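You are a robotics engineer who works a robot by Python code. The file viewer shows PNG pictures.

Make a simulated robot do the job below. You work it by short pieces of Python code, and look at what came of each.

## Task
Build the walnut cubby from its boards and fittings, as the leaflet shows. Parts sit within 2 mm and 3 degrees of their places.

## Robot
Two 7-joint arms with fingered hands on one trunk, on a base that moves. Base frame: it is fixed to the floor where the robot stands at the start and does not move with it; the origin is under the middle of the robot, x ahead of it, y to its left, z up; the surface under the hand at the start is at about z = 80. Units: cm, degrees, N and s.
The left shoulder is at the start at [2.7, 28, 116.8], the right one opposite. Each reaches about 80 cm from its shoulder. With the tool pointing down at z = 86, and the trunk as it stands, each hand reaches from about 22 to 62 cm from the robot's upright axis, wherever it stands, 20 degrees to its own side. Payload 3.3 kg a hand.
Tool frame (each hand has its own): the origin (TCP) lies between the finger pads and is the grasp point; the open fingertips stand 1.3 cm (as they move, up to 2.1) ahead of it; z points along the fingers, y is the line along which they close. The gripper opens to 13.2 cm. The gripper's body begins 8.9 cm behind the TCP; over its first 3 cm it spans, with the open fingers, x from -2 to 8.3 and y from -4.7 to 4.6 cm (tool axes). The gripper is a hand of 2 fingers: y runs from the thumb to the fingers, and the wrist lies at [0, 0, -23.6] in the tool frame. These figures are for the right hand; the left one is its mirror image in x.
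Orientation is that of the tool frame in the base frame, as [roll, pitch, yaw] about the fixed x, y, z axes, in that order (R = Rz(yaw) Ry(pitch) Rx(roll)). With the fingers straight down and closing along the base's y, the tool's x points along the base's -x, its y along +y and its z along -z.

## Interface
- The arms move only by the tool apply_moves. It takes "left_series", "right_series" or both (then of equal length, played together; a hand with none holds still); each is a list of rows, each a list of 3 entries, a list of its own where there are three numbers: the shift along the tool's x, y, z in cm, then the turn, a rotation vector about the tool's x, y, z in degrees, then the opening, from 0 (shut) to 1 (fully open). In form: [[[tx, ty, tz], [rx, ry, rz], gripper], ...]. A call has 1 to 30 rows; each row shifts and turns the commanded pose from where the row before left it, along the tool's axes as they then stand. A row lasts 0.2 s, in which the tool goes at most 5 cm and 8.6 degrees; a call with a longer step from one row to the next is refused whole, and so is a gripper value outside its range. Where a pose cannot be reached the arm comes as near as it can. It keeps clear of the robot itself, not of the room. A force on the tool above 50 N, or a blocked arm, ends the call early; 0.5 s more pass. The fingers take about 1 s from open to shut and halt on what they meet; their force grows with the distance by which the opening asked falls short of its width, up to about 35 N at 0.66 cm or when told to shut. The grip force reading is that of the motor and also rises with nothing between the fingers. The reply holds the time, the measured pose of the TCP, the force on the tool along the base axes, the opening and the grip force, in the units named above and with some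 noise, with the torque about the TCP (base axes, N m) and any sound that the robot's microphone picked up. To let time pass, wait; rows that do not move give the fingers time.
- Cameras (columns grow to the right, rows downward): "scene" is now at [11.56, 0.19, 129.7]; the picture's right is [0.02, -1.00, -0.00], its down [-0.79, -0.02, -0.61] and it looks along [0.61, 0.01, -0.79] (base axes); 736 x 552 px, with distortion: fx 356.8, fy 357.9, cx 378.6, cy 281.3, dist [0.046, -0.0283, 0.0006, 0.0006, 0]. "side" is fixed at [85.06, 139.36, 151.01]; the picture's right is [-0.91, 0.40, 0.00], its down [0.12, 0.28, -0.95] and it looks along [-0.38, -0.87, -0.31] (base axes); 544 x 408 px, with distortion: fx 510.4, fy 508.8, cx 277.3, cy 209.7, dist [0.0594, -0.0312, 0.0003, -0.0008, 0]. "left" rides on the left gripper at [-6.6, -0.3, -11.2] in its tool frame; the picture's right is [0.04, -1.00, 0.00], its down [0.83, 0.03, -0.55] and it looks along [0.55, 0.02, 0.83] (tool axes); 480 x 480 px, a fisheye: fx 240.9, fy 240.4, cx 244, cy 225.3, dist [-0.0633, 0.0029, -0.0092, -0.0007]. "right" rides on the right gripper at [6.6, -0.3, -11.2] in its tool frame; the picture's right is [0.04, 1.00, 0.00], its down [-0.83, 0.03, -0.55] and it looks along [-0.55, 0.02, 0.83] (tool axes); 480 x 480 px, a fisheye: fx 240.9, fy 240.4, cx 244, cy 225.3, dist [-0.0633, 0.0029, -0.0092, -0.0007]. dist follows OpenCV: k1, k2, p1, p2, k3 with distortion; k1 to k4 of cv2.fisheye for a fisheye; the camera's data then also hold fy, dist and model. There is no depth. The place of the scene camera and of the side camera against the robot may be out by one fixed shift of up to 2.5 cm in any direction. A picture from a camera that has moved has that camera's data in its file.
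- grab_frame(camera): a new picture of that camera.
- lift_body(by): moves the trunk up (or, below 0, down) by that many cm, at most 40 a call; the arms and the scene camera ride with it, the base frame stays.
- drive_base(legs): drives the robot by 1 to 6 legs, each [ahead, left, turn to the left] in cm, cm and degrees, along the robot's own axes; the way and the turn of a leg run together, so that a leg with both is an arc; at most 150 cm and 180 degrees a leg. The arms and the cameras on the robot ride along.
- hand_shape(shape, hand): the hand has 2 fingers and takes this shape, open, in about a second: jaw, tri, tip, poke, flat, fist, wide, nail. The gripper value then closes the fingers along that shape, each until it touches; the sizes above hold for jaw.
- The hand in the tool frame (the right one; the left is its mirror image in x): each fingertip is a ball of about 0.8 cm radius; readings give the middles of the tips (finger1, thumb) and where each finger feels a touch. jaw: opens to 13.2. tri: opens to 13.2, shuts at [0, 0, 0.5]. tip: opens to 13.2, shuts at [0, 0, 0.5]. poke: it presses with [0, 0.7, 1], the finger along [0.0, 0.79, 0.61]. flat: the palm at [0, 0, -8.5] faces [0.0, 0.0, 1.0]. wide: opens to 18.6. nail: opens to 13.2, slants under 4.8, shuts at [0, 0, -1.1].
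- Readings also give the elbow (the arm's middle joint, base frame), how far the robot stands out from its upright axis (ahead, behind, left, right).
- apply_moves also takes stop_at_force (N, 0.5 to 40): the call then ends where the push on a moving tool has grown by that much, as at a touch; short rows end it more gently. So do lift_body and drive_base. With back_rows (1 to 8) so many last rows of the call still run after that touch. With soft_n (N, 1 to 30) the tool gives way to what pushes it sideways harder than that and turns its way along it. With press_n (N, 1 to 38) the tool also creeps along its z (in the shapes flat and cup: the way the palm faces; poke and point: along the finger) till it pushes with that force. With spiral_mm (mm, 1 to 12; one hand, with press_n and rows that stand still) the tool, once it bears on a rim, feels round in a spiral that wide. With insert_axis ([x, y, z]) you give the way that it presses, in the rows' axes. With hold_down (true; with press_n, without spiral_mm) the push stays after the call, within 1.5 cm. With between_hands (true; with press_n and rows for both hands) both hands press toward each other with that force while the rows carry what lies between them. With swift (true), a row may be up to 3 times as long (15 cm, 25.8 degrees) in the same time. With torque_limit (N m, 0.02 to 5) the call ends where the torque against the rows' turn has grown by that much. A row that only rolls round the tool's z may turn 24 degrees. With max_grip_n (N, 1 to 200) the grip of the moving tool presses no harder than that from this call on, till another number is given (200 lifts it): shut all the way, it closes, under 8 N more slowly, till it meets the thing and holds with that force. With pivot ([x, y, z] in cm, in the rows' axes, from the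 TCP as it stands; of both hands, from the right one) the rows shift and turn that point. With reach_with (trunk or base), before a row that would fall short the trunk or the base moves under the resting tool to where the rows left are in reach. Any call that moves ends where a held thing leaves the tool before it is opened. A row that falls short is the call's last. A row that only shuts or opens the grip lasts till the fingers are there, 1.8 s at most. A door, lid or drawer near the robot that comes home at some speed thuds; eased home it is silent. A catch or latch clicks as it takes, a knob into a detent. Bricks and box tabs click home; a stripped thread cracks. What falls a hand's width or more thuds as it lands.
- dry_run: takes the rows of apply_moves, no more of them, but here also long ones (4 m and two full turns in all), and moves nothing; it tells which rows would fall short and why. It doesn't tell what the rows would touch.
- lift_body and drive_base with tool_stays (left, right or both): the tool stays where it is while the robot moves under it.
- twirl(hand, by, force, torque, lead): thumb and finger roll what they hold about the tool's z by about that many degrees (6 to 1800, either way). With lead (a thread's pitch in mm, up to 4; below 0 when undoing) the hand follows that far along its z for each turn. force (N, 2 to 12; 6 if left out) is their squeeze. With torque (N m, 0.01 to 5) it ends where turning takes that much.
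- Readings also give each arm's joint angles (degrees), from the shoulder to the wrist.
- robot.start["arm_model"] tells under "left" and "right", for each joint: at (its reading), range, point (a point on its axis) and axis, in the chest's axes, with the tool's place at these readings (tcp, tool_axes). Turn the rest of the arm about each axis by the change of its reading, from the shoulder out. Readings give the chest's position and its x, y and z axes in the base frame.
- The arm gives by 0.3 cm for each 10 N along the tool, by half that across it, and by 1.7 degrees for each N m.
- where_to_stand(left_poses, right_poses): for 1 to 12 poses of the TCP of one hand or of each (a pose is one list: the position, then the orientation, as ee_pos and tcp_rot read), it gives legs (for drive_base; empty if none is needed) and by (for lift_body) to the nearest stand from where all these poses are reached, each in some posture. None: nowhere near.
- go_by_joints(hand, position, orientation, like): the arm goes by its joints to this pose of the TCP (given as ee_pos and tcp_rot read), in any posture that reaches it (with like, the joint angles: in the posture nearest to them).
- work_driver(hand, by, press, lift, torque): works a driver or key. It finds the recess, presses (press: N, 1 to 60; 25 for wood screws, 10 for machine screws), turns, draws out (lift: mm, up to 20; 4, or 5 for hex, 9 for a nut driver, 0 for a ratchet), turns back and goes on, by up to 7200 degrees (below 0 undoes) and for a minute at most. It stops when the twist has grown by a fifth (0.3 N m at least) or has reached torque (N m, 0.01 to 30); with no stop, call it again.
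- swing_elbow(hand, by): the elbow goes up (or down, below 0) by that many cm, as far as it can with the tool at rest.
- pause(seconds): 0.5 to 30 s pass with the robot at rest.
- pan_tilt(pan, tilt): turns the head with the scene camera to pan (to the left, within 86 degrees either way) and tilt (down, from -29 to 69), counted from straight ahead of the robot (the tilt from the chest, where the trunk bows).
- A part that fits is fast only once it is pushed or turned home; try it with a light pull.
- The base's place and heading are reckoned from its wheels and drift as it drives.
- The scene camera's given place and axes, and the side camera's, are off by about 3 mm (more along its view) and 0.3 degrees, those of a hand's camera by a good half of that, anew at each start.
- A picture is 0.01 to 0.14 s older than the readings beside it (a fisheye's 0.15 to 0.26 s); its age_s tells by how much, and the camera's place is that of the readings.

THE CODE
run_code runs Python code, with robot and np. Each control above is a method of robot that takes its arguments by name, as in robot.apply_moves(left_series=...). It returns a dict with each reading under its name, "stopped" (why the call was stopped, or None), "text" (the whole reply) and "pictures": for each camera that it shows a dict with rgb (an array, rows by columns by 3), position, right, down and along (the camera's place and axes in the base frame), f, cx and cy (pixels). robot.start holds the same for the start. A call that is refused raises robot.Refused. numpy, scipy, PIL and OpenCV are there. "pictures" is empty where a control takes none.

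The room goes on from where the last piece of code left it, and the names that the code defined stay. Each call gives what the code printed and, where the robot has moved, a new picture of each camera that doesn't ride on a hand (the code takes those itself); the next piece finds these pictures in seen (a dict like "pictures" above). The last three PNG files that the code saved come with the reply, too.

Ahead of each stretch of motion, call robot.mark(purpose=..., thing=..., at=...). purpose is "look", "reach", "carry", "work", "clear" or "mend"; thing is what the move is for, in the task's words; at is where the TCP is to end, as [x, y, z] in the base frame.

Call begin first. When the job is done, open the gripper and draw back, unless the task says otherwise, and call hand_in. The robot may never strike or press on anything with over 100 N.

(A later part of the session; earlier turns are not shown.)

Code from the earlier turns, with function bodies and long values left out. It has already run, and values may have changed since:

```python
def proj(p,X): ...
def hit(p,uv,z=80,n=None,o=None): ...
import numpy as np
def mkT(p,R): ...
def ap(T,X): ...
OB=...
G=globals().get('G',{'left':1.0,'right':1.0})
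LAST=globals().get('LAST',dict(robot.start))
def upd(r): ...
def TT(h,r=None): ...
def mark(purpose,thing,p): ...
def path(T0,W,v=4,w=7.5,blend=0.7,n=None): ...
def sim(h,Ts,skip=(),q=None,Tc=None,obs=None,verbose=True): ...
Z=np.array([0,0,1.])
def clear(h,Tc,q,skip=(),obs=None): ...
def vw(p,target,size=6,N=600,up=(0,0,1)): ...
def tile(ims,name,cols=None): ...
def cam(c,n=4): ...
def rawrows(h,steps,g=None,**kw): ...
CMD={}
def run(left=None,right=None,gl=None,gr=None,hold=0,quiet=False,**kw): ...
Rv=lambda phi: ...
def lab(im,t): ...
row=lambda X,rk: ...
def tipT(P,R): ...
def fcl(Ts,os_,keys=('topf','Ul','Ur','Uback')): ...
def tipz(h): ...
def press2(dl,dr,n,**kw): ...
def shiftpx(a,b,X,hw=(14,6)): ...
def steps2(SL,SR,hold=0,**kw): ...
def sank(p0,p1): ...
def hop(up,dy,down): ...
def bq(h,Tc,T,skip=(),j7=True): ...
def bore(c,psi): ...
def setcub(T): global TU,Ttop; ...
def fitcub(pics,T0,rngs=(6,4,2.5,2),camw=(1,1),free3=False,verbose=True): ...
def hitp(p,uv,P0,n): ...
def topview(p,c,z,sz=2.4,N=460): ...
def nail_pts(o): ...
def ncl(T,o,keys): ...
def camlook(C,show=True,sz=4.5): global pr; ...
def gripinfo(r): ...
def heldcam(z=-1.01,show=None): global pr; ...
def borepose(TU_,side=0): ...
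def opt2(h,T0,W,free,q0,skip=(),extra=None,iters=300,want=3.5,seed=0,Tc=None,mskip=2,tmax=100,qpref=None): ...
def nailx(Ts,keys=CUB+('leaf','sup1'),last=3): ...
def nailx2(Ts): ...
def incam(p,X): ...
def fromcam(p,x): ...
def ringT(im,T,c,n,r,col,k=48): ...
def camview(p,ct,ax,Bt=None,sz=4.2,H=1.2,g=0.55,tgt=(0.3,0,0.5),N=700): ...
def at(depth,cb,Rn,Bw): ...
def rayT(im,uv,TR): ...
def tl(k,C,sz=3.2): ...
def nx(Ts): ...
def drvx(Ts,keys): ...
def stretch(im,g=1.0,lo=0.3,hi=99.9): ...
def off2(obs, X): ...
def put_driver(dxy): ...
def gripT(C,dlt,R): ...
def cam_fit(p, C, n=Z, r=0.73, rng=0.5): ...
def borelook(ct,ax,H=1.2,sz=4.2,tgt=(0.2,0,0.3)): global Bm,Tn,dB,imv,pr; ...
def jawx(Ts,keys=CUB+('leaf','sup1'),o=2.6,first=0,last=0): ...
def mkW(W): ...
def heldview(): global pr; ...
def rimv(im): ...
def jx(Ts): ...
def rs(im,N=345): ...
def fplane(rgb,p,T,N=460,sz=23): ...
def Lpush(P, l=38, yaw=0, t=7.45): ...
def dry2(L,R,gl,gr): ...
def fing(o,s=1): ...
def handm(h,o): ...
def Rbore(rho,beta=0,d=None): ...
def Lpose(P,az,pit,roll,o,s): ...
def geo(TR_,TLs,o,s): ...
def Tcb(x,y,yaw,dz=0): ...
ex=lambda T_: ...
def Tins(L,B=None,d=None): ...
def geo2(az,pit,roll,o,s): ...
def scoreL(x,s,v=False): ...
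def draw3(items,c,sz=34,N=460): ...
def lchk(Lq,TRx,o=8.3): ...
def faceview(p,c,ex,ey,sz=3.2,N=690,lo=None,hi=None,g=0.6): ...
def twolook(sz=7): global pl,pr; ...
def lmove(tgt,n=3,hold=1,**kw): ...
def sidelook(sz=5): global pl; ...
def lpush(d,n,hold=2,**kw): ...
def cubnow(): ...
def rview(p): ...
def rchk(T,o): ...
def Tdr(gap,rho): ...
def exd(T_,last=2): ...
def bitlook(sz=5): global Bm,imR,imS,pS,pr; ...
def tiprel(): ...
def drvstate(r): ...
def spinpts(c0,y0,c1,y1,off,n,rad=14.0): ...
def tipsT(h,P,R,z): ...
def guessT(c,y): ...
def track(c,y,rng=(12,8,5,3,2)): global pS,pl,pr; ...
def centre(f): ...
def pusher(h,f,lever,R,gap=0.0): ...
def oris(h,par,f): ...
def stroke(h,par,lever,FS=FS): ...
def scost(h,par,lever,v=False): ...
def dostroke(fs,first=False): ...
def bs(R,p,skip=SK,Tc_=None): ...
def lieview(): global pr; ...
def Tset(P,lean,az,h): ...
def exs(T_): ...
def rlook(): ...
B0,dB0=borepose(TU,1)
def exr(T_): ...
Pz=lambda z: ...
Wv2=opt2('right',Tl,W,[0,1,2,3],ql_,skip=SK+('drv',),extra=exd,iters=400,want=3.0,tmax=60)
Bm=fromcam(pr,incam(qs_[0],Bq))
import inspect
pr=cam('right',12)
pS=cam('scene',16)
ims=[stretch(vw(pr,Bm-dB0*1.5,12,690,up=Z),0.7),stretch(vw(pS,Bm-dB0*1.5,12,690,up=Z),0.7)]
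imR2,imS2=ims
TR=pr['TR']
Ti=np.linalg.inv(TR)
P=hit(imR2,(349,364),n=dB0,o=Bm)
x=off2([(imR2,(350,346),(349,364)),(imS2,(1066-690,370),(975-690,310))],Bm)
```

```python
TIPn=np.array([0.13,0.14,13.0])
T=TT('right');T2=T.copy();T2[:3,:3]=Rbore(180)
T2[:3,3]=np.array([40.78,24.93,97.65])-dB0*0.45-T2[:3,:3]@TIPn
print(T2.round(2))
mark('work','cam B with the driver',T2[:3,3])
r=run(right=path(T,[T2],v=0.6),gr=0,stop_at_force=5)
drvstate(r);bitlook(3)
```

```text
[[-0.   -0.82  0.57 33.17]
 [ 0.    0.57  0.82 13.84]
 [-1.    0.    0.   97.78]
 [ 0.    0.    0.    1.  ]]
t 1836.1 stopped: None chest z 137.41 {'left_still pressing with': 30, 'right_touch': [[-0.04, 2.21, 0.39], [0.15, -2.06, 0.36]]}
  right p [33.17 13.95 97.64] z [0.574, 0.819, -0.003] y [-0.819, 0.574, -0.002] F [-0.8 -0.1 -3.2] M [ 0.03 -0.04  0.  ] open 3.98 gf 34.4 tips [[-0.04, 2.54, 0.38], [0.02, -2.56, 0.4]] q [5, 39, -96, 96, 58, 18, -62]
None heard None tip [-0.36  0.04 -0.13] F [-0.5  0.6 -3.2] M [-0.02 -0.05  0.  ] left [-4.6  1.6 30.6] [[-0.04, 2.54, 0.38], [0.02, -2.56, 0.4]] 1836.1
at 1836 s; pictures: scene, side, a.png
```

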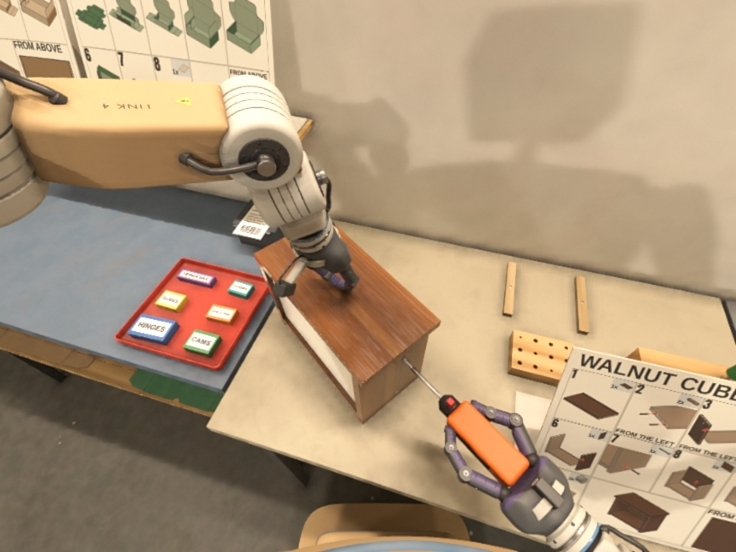

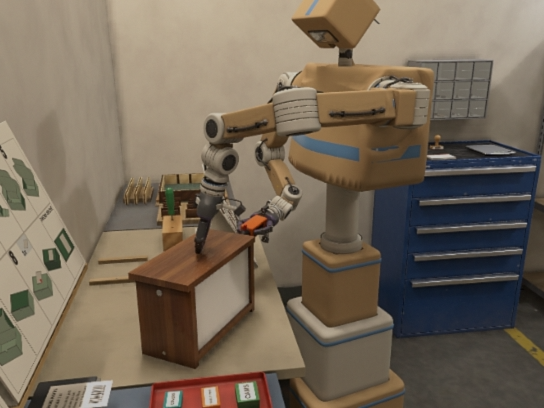

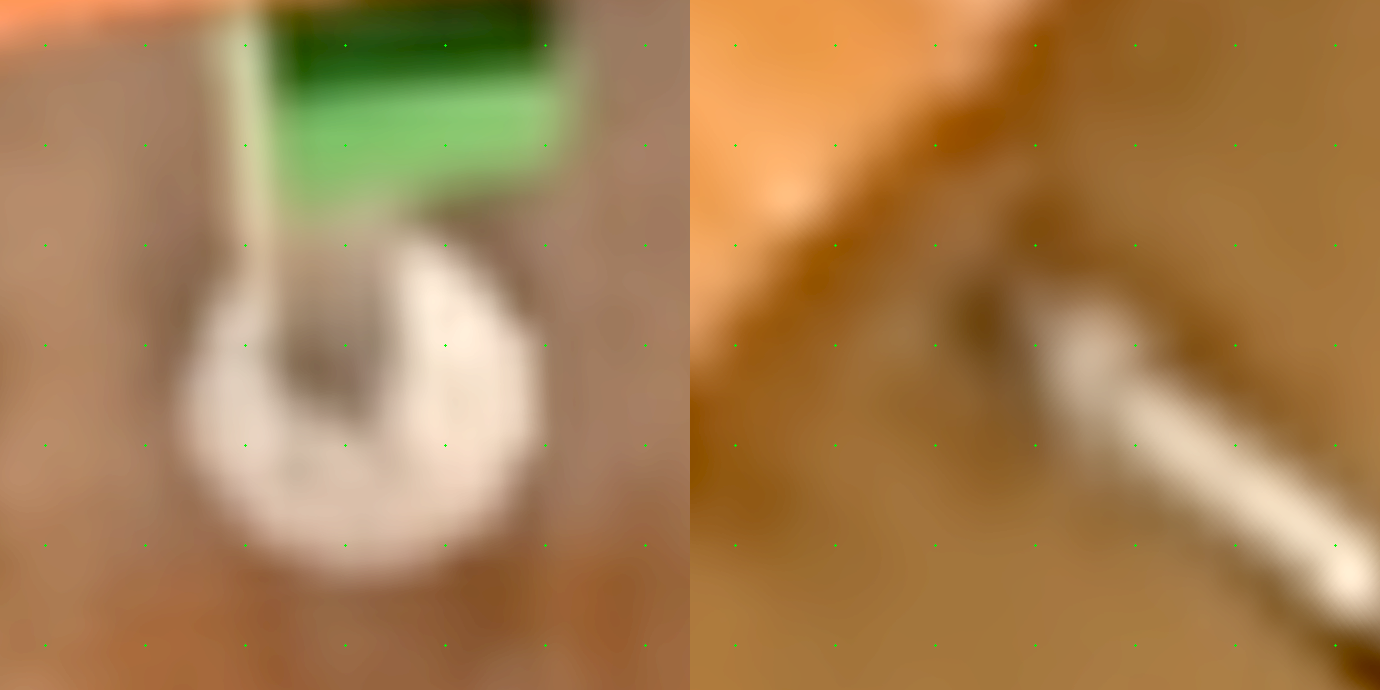

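```python
rows_=[[[-0.07,-0.10,0.1],[0,0,0],0]]+[[[0,0,0],[0,0,0],0]]*8
r=robot.apply_moves(right_series=rows_,press_n=5);upd(r)
drvstate(r);bitlook(3)
```

```text
None heard None tip [ 0.19 -0.08 -0.02] F [-5.3  0.7 -3.2] M [ 0.03 -0.13  0.07] left [-3.9  3.  30.1] [[-0.04, 2.54, 0.38], [0.01, -2.63, 0.39]] 1838.0
at 1838 s; pictures: scene, side, a.png
```

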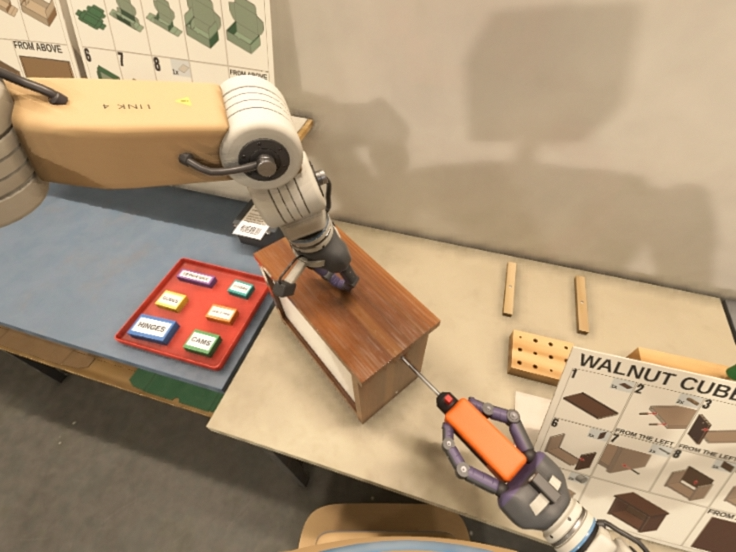

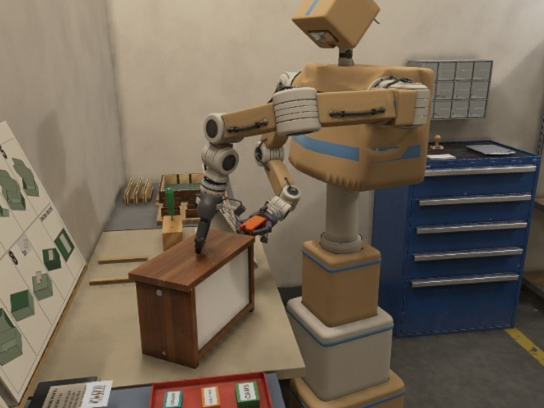

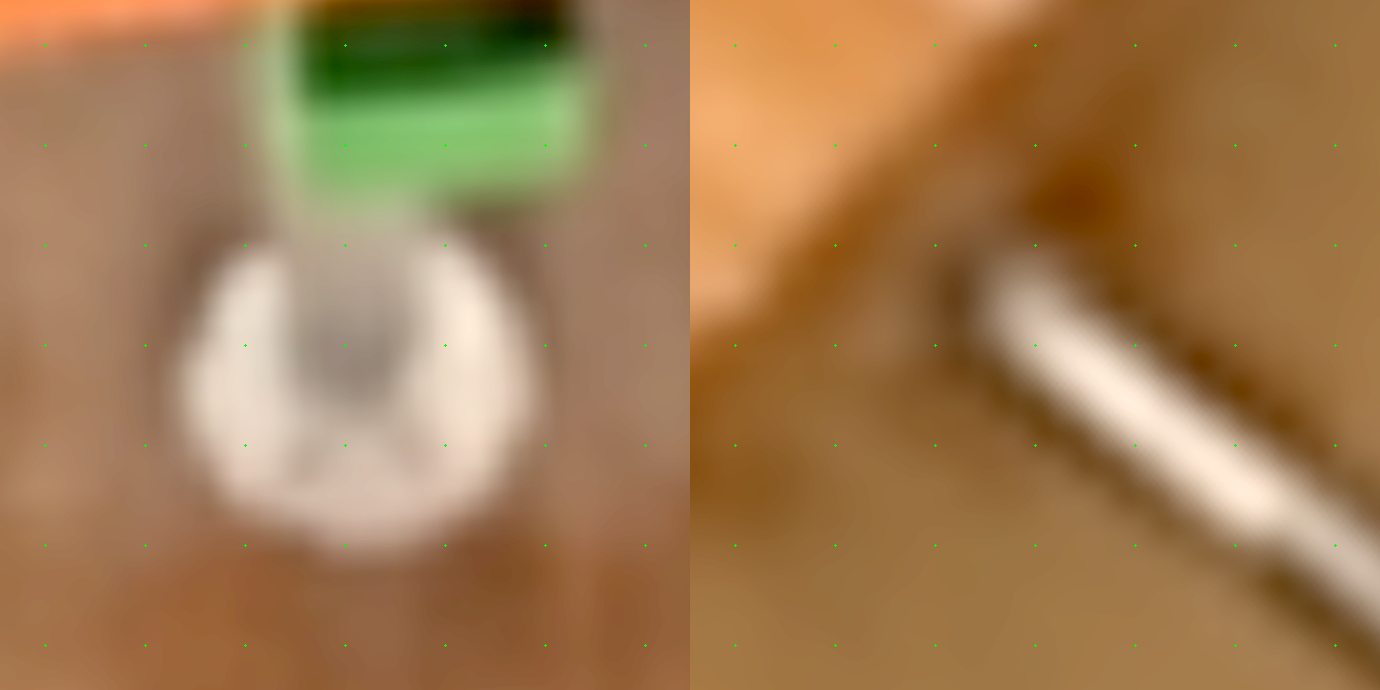

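```python
r=robot.apply_moves(right_series=[[[0,0,0],[0,0,0],0]]*10,press_n=20);upd(r)
drvstate(r);print(r['text'][-600:]);bitlook(3)
```

```text
None heard None tip [ 0.5  -0.05 -0.18] F [-19.    0.1  -2.5] M [-0.36 -0.18  0.  ] left [ 2.   3.8 29.9] [[-0.04, 2.54, 0.38], [0.01, -2.63, 0.39]] 1840.3

right_grip_force: 34.8
right_shape: jaw
right_fingertips: [[-0.04, 2.54, 0.38], [0.01, -2.63, 0.39]]
right_touch: [[-0.14, 2.18, 0.4], [0.17, -2.11, 0.35]]
right_joint angles: [5.5, 38.3, -95.6, 95.6, 57.4, 17.1, -62.5]
right_elbow: [15.07, -27.76, 112.74]
right joints allow a turn about the tool's z of: [250.0, -120.0]
trunk travel left (down, up): [-65.5, 10.6]
robot x, y, heading: [8.93, 16.24, 2.3]
stands out: [49.8, 30.1, 36.3, 50.7]
chest position: [9.01, 15.58, 137.28]
chest axes: [[0.9992, 0.0406, -0.0004], [-0.0406, 0.9992, 0.0025], [0.0005, -0.0025, 1.0]]
head pan, tilt: [0.1, 51.9]
at 1841 s; pictures: scene, side, a.png
```

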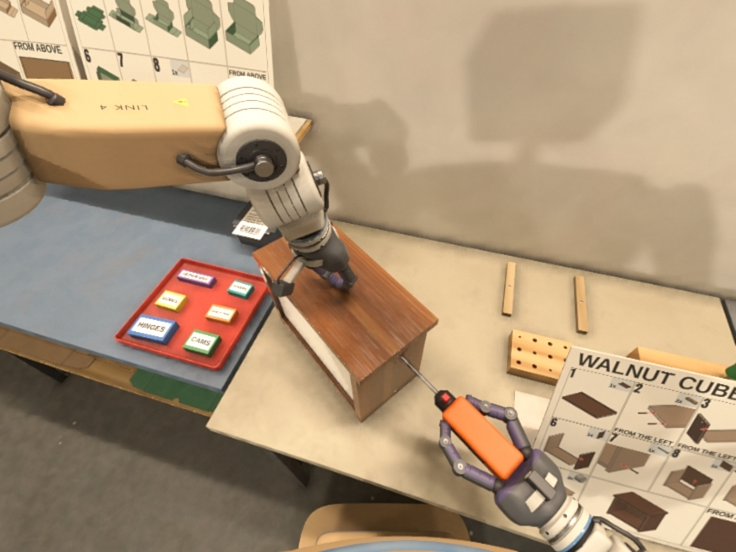

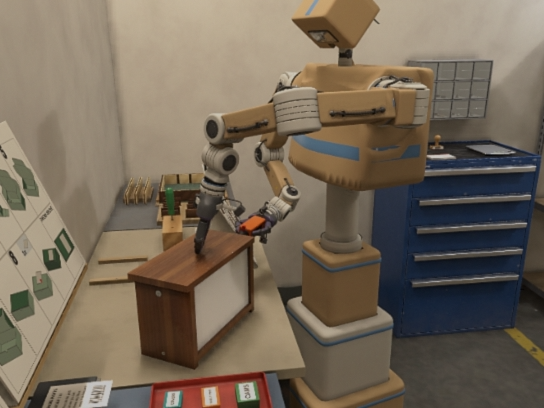

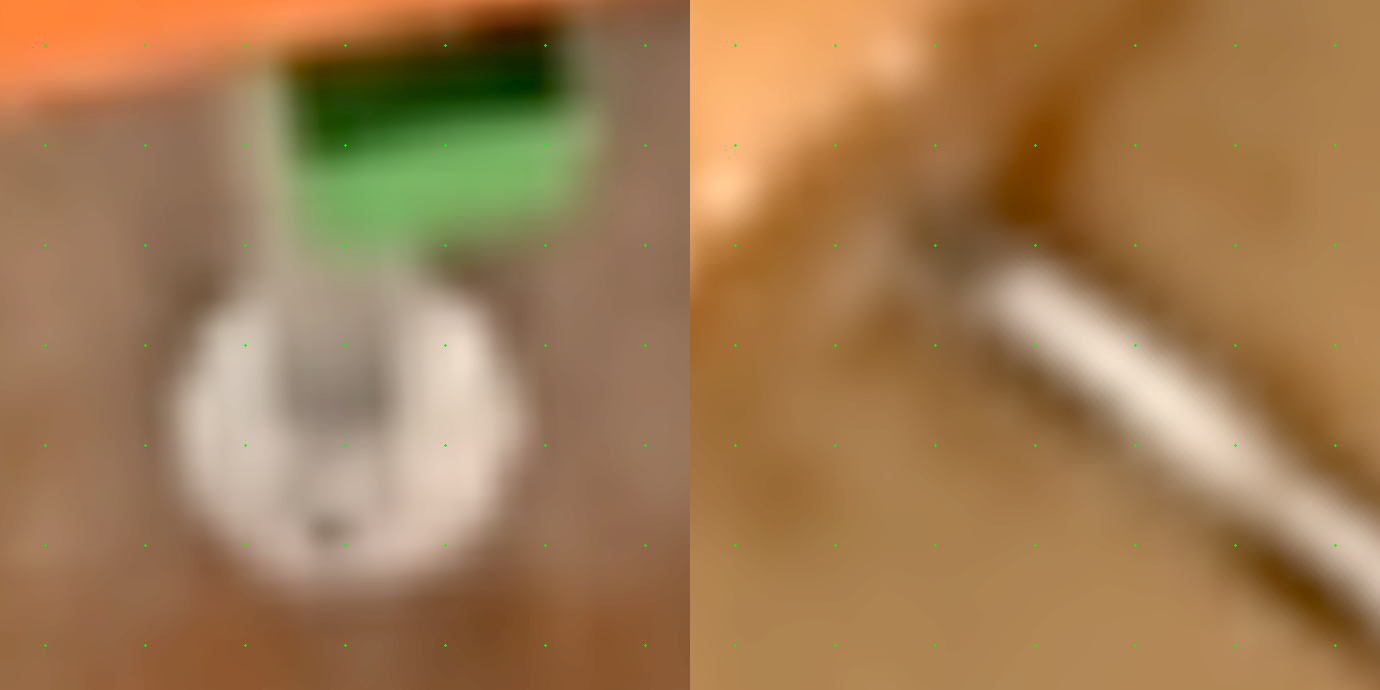

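```python
r=robot.pause(seconds=0.6);upd(r);drvstate(r);bitlook(3)
```

```text
None heard None tip [ 0.52 -0.06 -0.19] F [-18.4   0.   -2.9] M [-0.38 -0.18  0.  ] left [ 3.1  5.5 30.7] [[-0.04, 2.54, 0.38], [0.01, -2.63, 0.39]] 1841.8
at 1842 s; pictures: scene, side, a.png
```

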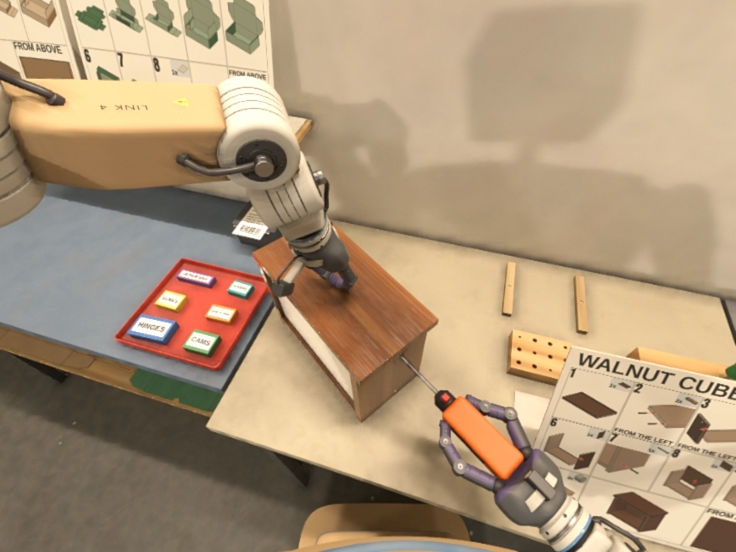

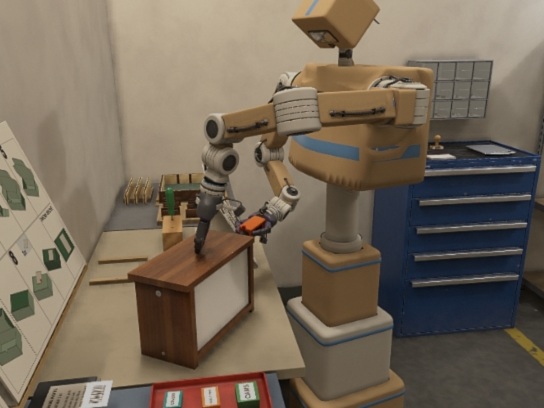

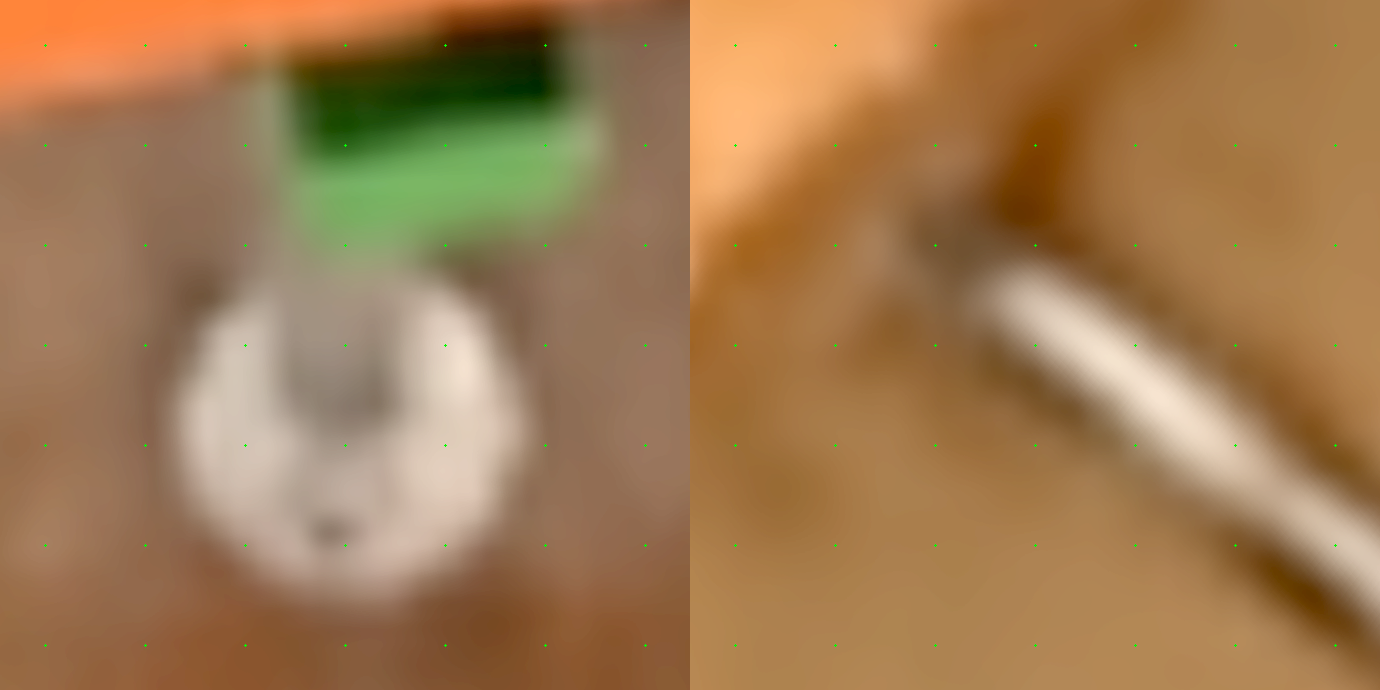

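```python
T=TT('right');Tc=T.copy();Tc[:3,:3]=Rbore(180);Tc[:3,3]=T[:3,3]+dB0*0.58+Z*0.12
CMD['right']=Tc
Tb=Wv2[-2].copy();print(Tb[:3,3],Tc[:3,3])
T1=Tc.copy();T1[:3,3]=Tc[:3,3]-dB0*2.0
T2=Tc.copy();T2[:3,3]=Tc[:3,3]-dB0*5.5
mark('clear','electric driver',T2[:3,3])
r=run(right=path(Tc,[T1],v=0.7)+path(T1,[T2],v=1.8),gr=0)
drvstate(r);bitlook(6)
```

```text
[30.34  9.71 97.55] [34.08 15.09 97.72]
t 1844.6 stopped: None chest z 137.32 {'left_still pressing with': 30, 'right_touch': [[-0.11, 2.2, 0.39], [0.13, -2.18, 0.33]]}
  right p [31.15 10.76 97.78] z [0.574, 0.819, -0.006] y [-0.819, 0.573, -0.003] F [-0.5  0.7 -3. ] M [ 0.03 -0.03 -0.02] open 3.98 gf 35.2 tips [[-0.04, 2.54, 0.38], [0.01, -2.63, 0.39]] q [0, 43, -96, 97, 61, 23, -62]
None heard None tip [-4.13 -0.13 -0.04] F [ 0.3  0.8 -3. ] M [-0.01 -0.04 -0.02] left [-0.   3.4 31.8] [[-0.04, 2.54, 0.38], [0.01, -2.63, 0.39]] 1844.6
at 1845 s; pictures: scene, side, a.png
```

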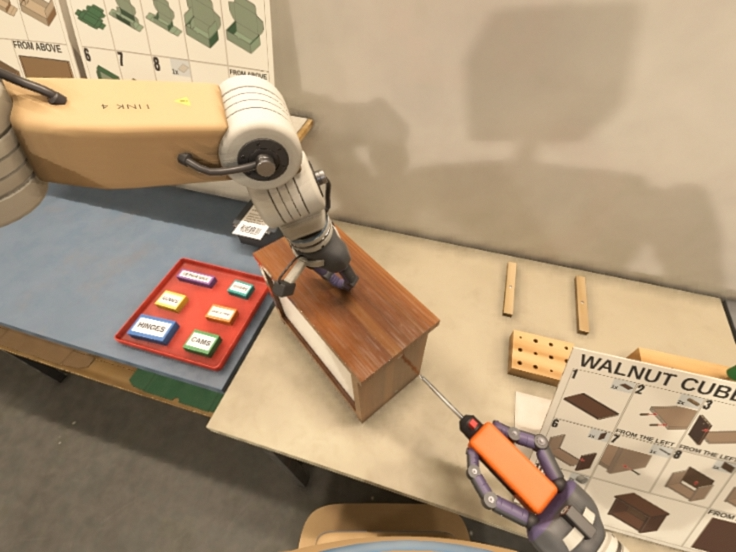

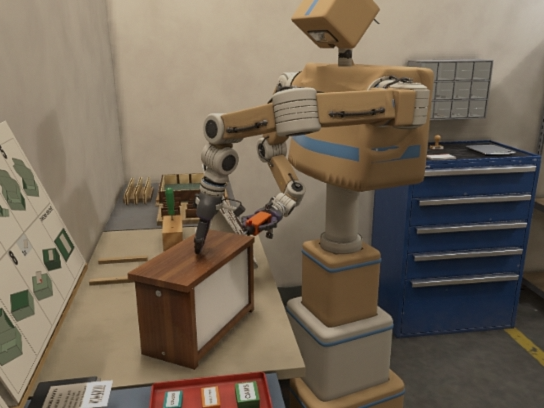

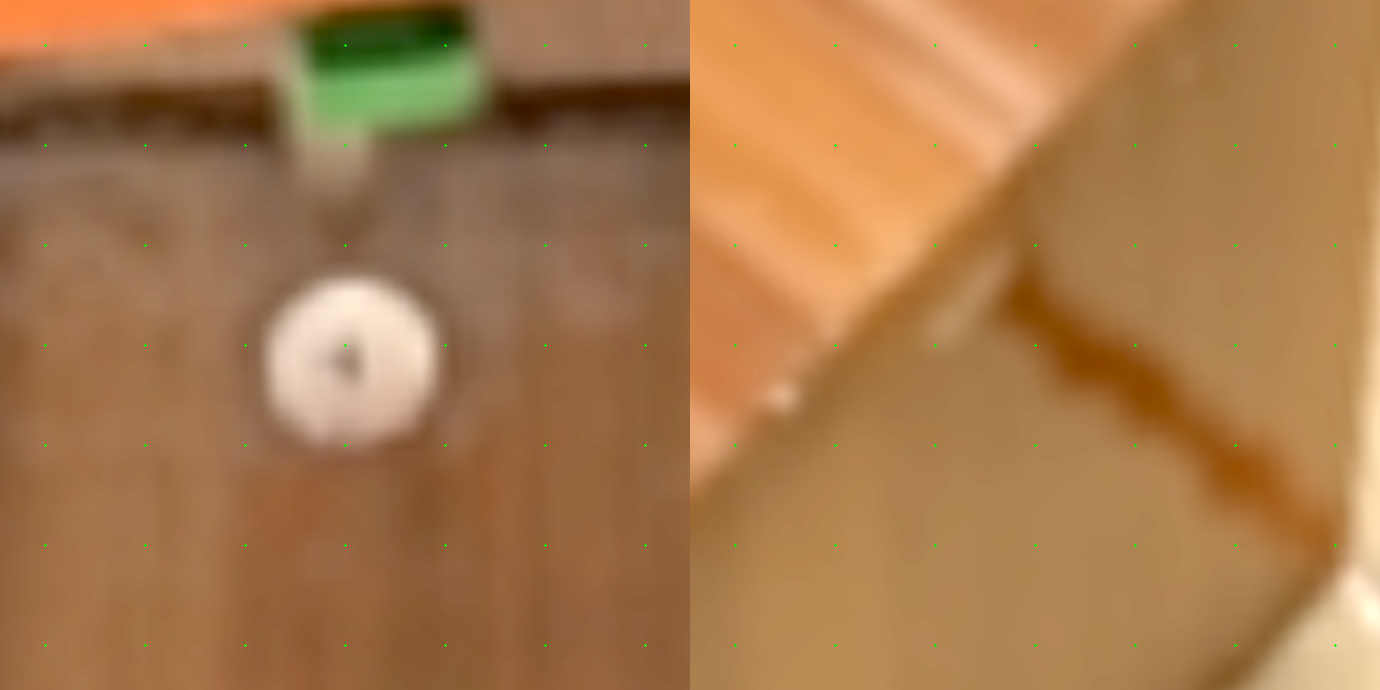

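```python
pr=cam('right',20)
im=vw(pr,Bm,2.4,690,up=Z);g=im['rgb'].astype(float).mean(2)
m=g[250:440,250:440];lo,hi=np.percentile(m,1)-10,np.percentile(m,99.5)
a=dict(im,rgb=np.repeat(np.clip((g-lo)/(hi-lo)*255,0,255).astype(np.uint8)[...,None],3,2))
b=stretch(vw(pr,Bm+Z*0,26,690,up=Z),0.7)
tile([a,b],'a.png')
u=proj(pr,Bm).round().astype(int);print(u);print(pr['rgb'][u[1]-9:u[1]+10,u[0]-9:u[0]+10].astype(float).mean(2).round().astype(int))
```

```text
[246 138]
[[ 35  33  30  29  31  33  35  37  37  37  36  36  36  38  38  38  38  40  43]
 [ 35  34  33  31  31  32  34  36  36  36  35  36  36  38  39  39  38  40  43]
 [ 37  37  35  32  32  31  32  36  36  36  37  37  37  39  40  40  41  42  44]
 [ 40  41  36  30  32  33  37  46  50  49  47  49  42  38  38  40  43  45  45]
 [ 42  41  37  33  46  57  65  70  70  66  66  72  59  47  40  40  43  45  46]
 [ 41  39  37  42  63  75  80  82  81  78  79  85  77  63  50  41  43  44  46]
 [ 39  36  41  59  77  84  86  87  85  85  86  89  89  81  64  43  41  43  45]
 [ 37  35  49  79  89  91  90  91  81  82  90  92  95  92  78  46  40  42  43]
 [ 35  34  55  94  99  97  95  93  66  69  88  94  99  99  84  47  39  42  44]
 [ 35  34  60 104 105 101  99  95  63  60  79  90 100 103  89  48  37  41  44]
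 [ 36  36  61 104 108 105 104 101  78  79  93  99 104 103  86  47  37  40  44]
 [ 39  37  56  92 106 109 108 107  97  99 105 106 107  96  74  44  38  42  46]
 [ 41  38  46  70  96 109 113 113 111 112 112 109 102  82  58  40  39  43  47]
 [ 43  39  37  45  76  95 107 114 116 115 111 102  85  62  42  38  42  45  47]
 [ 45  43  39  37  45  63  83 102 109 107  95  73  53  40  38  42  46  48  48]
 [ 46  44  41  39  39  42  49  57  59  59  54  46  40  39  41  43  46  47  48]
 [ 46  45  43  42  40  39  39  38  37  37  38  40  39  41  43  44  46  46  47]
 [ 45  44  41  40  41  41  39  37  33  33  36  40  40  41  42  44  45  45  46]
 [ 43  41  39  38  40  40  37  33  30  30  34  39  40  40  40  43  43  43  45]]
at 1845 s; pictures: a.png
```

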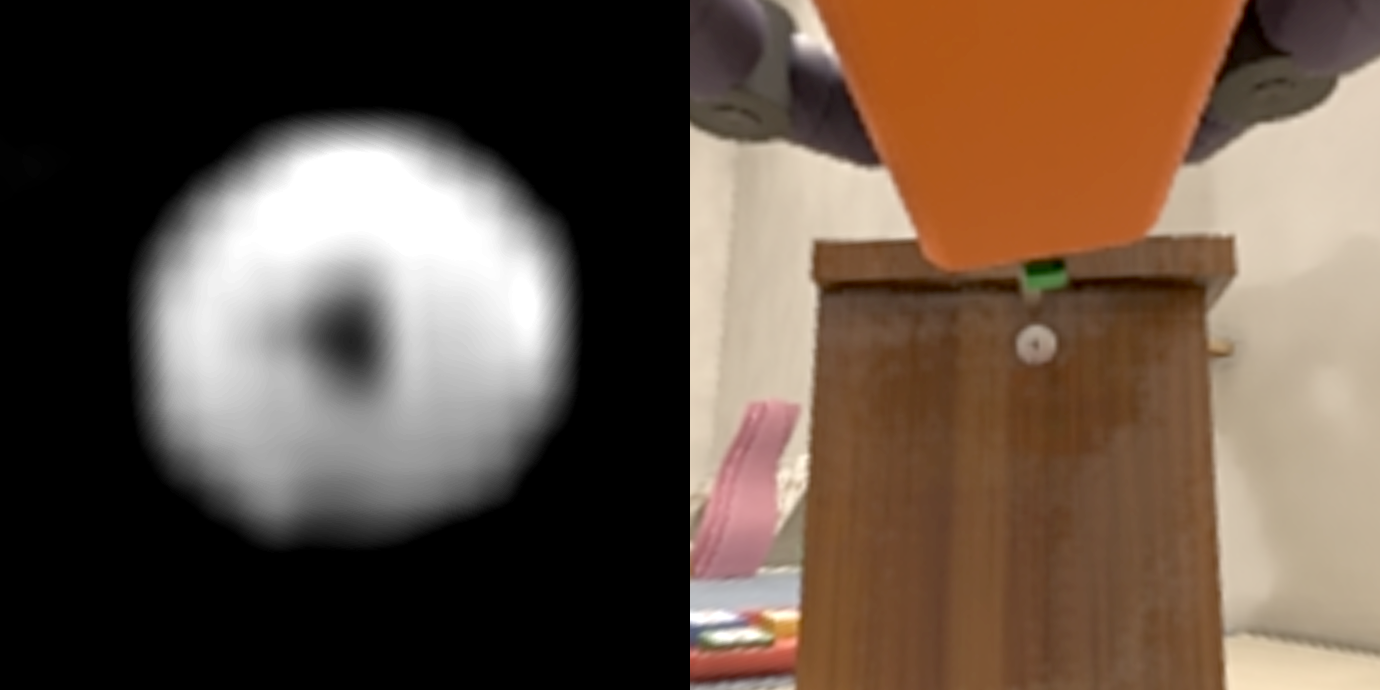

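```python
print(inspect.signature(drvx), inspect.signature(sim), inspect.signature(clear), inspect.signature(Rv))
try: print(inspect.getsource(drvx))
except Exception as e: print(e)
T=TT('right')
HOLE=np.array([55.78,-23.65,86.5])
Tf=mkT(HOLE+Z*1.6-Rv(-2)@TIPn,Rv(-2)) if True else None
print(Tf.round(2))
Wret=[Wv2[3],Wv2[2],Wv2[1],Wv2[0],Tf]
Ts=path(T,Wret,v=4,w=7.5)
print(len(Ts))
for t in Ts: print(t[:3,3].round(1),ap(t,TIPn).round(1))
```

```text
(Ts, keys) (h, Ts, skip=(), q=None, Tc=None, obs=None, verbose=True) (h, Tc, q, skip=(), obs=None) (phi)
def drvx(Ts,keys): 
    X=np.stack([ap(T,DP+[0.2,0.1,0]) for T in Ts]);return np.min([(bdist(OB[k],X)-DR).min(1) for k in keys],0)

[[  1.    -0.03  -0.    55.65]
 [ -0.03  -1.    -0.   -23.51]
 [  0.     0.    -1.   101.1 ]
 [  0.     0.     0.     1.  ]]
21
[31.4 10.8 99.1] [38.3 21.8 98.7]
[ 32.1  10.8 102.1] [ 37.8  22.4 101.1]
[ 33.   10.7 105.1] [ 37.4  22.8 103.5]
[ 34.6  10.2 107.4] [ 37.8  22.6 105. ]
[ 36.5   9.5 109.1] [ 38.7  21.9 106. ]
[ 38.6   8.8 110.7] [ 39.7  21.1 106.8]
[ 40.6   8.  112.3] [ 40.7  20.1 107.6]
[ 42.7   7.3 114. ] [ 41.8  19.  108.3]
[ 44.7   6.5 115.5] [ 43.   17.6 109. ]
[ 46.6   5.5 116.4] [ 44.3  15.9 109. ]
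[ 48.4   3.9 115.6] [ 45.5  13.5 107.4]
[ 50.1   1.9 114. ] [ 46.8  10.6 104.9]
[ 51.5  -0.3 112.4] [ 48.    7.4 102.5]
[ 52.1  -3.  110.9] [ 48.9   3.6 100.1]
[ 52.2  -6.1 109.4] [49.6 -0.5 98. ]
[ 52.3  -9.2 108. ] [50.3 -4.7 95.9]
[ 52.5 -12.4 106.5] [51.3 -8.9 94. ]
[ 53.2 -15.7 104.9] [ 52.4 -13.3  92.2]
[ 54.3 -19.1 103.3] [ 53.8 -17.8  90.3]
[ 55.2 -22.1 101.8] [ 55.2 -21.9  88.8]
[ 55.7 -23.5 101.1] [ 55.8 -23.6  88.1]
at 1845 s; pictures: none, as the robot has not moved
```

```python
print(list(OB.keys()))
keys=[k for k in OB if k not in ('driver','drv')]
for k in keys:
    d=drvx(Ts,[k])
    if d.min()<4: print(k,d.round(1))
out=sim('right',Ts)
TL=TT('left');print(TL.round(2),G)
pS=cam('scene',8);im=stretch(vw(pS,HOLE,30,690,up=Z),0.7);tile([im,stretch(vw(cam('side',8),HOLE,30,690,up=Z),0.7)],'a.png')
```

```text
['leaf', 'sup1', 'sup2', 'wall', 'table', 'table2', 'drv', 'green', 'holder', 'block', 'tray', 'sup1b', 'printer', 'Ub', 'Ul', 'Ur', 'cam1', 'cam2', 'Uback', 'topf', 'batten']
holder [33.2 33.4 33.7 33.5 33.1 33.1 33.4 34.2 35.3 35.7 34.  31.1 28.  24.6 21.2 16.7 12.1  7.6  3.8  2.2  1.5]
Ul [ 3.8  3.8  4.9  6.   6.7  7.5  8.3  9.1  9.9 10.4 10.5 11.6 14.1 17.7 21.8 26.1 30.4 34.3 38.1 41.6 43.2]
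topf [ 3.1  2.6  3.1  4.1  4.9  5.6  6.4  7.2  8.   8.4  8.5  9.7 12.5 16.3 20.5 25.  29.1 32.8 36.7 40.3 41.8]
sim right n 21 err 0.0@12 clear 2.4 leaf@6 margin 11 j5@13 qend [ 100.   56. -126.   71.  -66.   14. -148.]
[[  0.93  -0.26   0.25  48.77]
 [ -0.25  -0.97  -0.07  37.54]
 [  0.26   0.    -0.97 102.94]
 [  0.     0.     0.     1.  ]] {'left': 0.0, 'right': 0.0}
at 1845 s; pictures: a.png
```

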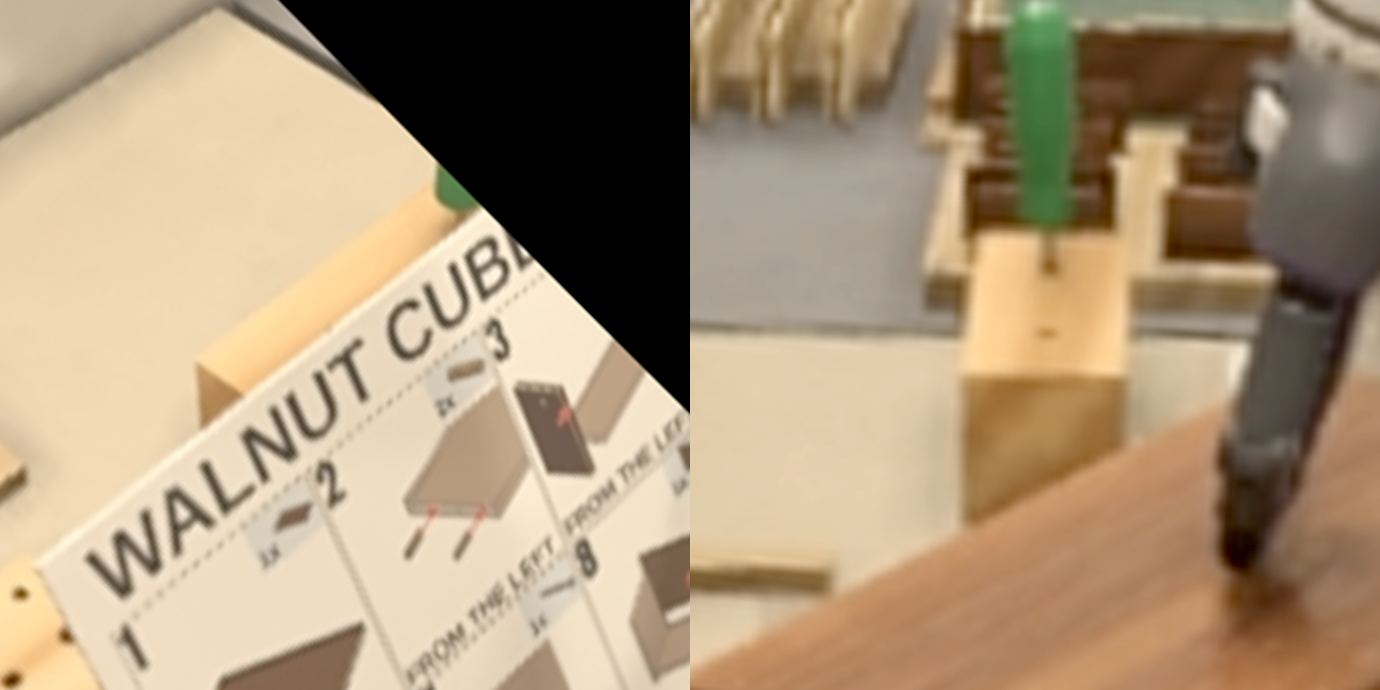

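```python
TL=TT('left');L1=TL.copy();L1[2,3]+=6;L2=TL.copy();L2[:3,3]+=[-5,3,15]
Ls=path(TL,[L1,L2],v=1.6)
sim('left',Ls)
n=len(Ts);Ls=list(Ls)+[Ls[-1]]*(n-len(Ls))
gl=[0]*4+[0.6]*(n-4)
mark('carry','electric driver back to its holder',Tf[:3,3])
r=run(left=Ls,right=Ts,gl=gl,gr=0,stop_at_force=None) if False else run(left=Ls,right=Ts,gl=gl,gr=0)
pr=cam('right',12);imH=stretch(vw(pr,HOLE,6,690),0.7);pD=cam('side',12);imD=stretch(vw(pD,HOLE,12,690,up=Z),0.7);tile([imH,imD],'a.png')
print(ap(TT('right'),TIPn), proj(imH,ap(pr['TR'],TIPn)),proj(imH,HOLE))
```

```text
sim left n 12 err 0.0@11 clear 4.9 topf@0 margin 5 j5@11 qend [110.  20. -95.  98. -79.   7.  51.]
t 1849.9 stopped: None chest z 137.25 {'right_touch': [[-0.04, 2.12, 0.37], [0.16, -2.06, 0.28]]}
  left p [ 43.66  40.61 116.63] z [0.239, -0.068, -0.969] y [-0.26, -0.966, 0.003] F [-0.3  0.1 -0.6] M [-0.01  0.01 -0.02] open 11.06 gf 0.1 tips [[-0.05, 6.45, 0.61], [0.06, -6.36, 0.52]] q [116, 20, -107, 103, -68, 10, 56]
  right p [ 55.24 -23.72 101.1 ] z [-0.002, 0.005, -1.0] y [-0.04, -0.999, -0.005] F [ 0.4  0.1 -2.3] M [0.01 0.02 0.02] open 4.0 gf 34.9 tips [[-0.04, 2.54, 0.38], [0.01, -2.63, 0.39]] q [102, 59, -126, 75, -66, 12, -147]
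[ 55.35 -23.8   88.1 ] [326.61 248.92] [345. 345.]
at 1850 s; pictures: scene, side, a.png
```

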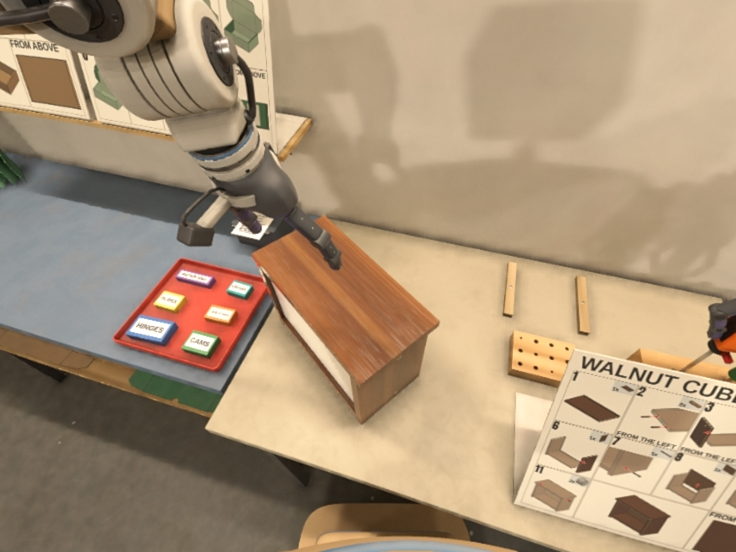

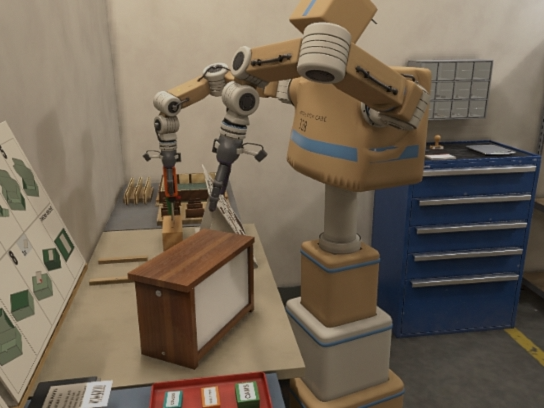

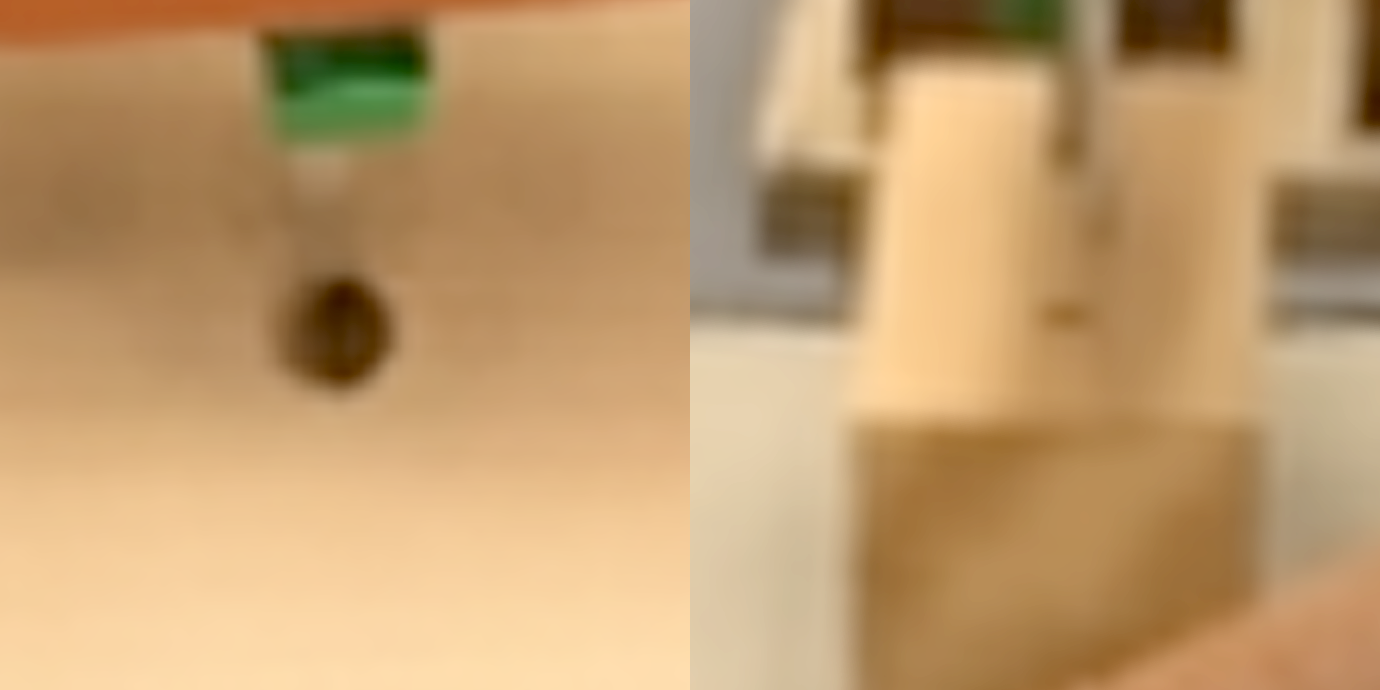

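```python
TR=pr['TR'];Hh=hit(imH,(337,332),86.5);tp=ap(TR,TIPn);print(Hh,tp,Hh-tp)
x=off2([(imH,proj(imH,tp),(337,332)),(imD,(408,235),(375,318))],Hh);print(x)
```

```text
[ 55.66 -23.72  86.5 ] [ 55.35 -23.8   88.1 ] [ 0.31  0.08 -1.6 ]
res [-0.11 -0.01  0.03  0.11  0.01 -0.03]
[-0.46 -0.09  1.47]
at 1850 s; pictures: none, as the robot has not moved
```

```python
T=TT('right');A=T.copy();A[:3,3]+=[0.36,0.08,-0.6];B=A.copy();B[2,3]=94.4
mark('carry','electric driver into its holder',B[:3,3]-Z*0.8)
r=run(right=path(T,[A],v=0.4)+path(A,[B],v=0.6),gr=0,stop_at_force=6)
pr=cam('right',6);tile([stretch(vw(pr,HOLE,12,690),0.7),stretch(vw(cam('side',8),HOLE+Z*5,30,690,up=Z),0.7)],'a.png')
```

```text
t 1853.7 stopped: None chest z 137.25 {'right_touch': [[-0.01, 2.18, 0.41], [0.03, -2.11, 0.31]]}
  right p [ 55.78 -23.47  94.25] z [-0.002, 0.004, -1.0] y [-0.04, -0.999, -0.003] F [-0.6 -1.5 -2.7] M [-0.06  0.02  0.  ] open 4.0 gf 34.9 tips [[-0.04, 2.54, 0.38], [0.01, -2.52, 0.29]] q [89, 54, -126, 67, -55, 13, -146]
at 1854 s; pictures: scene, side, a.png
```

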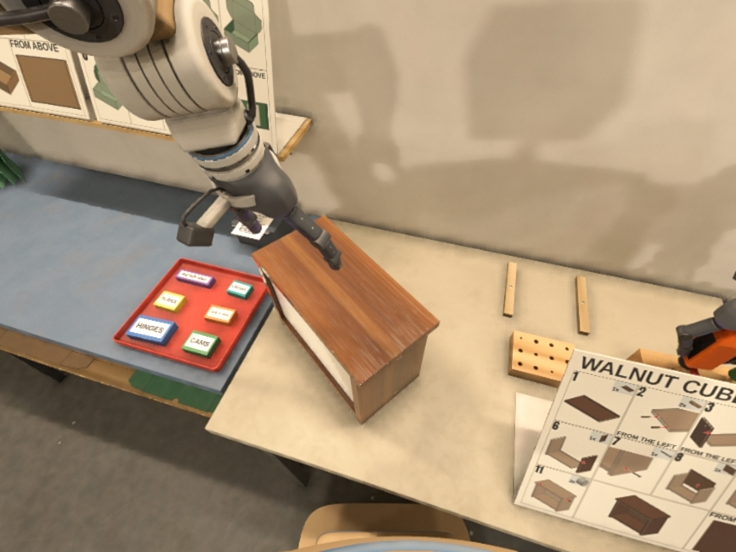

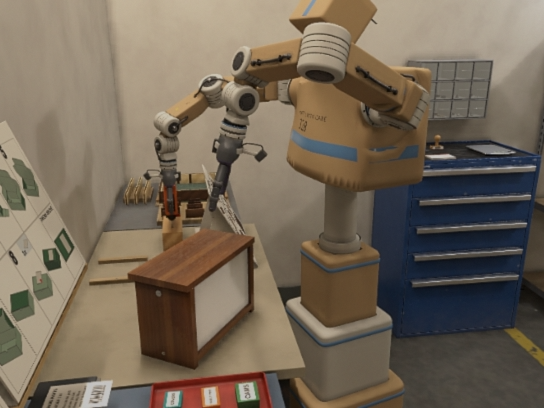

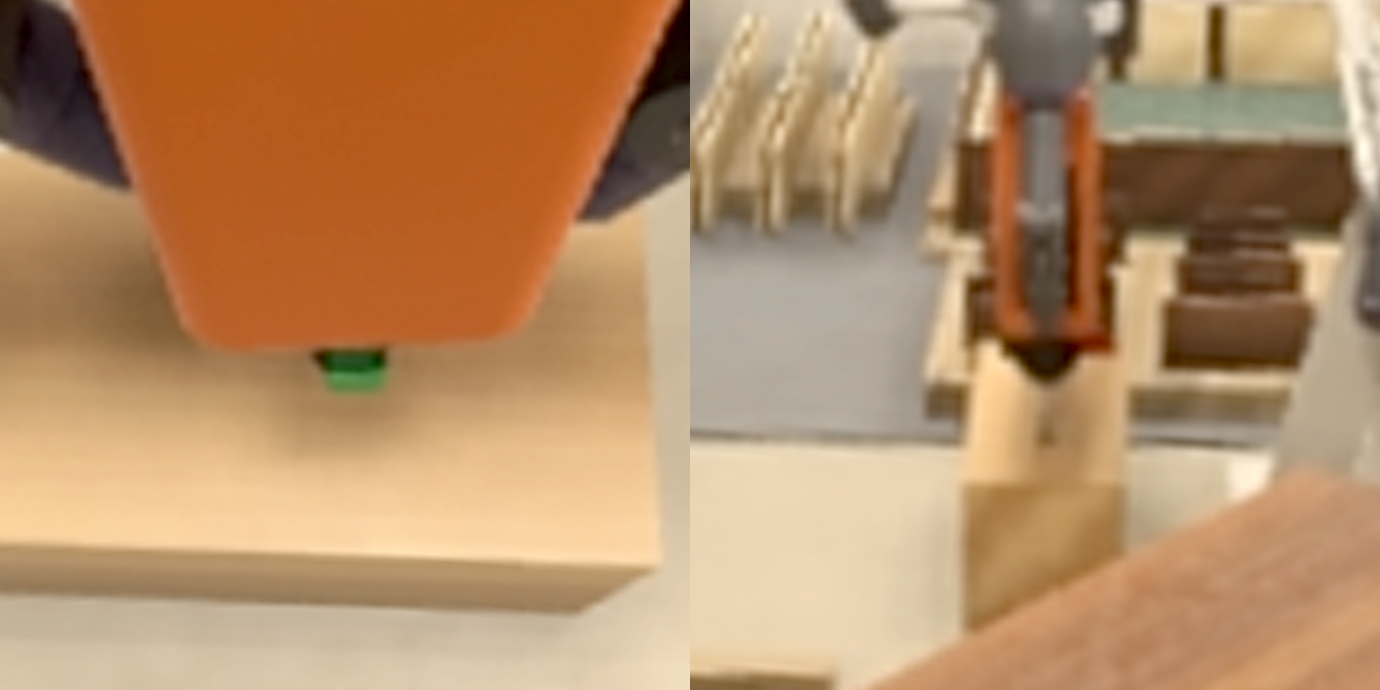

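```python
T=TT('right');B=T.copy();B[:3,3]+=[-0.04,-0.12,-1.3]
r=run(right=path(T,[B],v=0.15),gr=0,stop_at_force=3)
print(r['stopped'])
```

```text
t 1855.5 stopped: stopped in row 7 (right hand): the force on the tool changed by as much as was asked; the commanded pose now lies on the row's line, as far along as the tool got chest z 137.24 {'right_touch': [[0.0, 2.24, 0.42], [0.12, -2.03, 0.32]]}
  right p [ 55.79 -23.44  93.66] z [-0.002, 0.005, -1.0] y [-0.04, -0.999, -0.005] F [ 0.8  0.1 -2.9] M [-0.02 -0.02 -0.01] open 4.0 gf 34.9 tips [[-0.04, 2.54, 0.38], [0.01, -2.52, 0.29]] q [88, 54, -126, 66, -54, 13, -147]
stopped in row 7 (right hand): the force on the tool changed by as much as was asked; the commanded pose now lies on the row's line, as far along as the tool got
at 1856 s; pictures: scene, side
```

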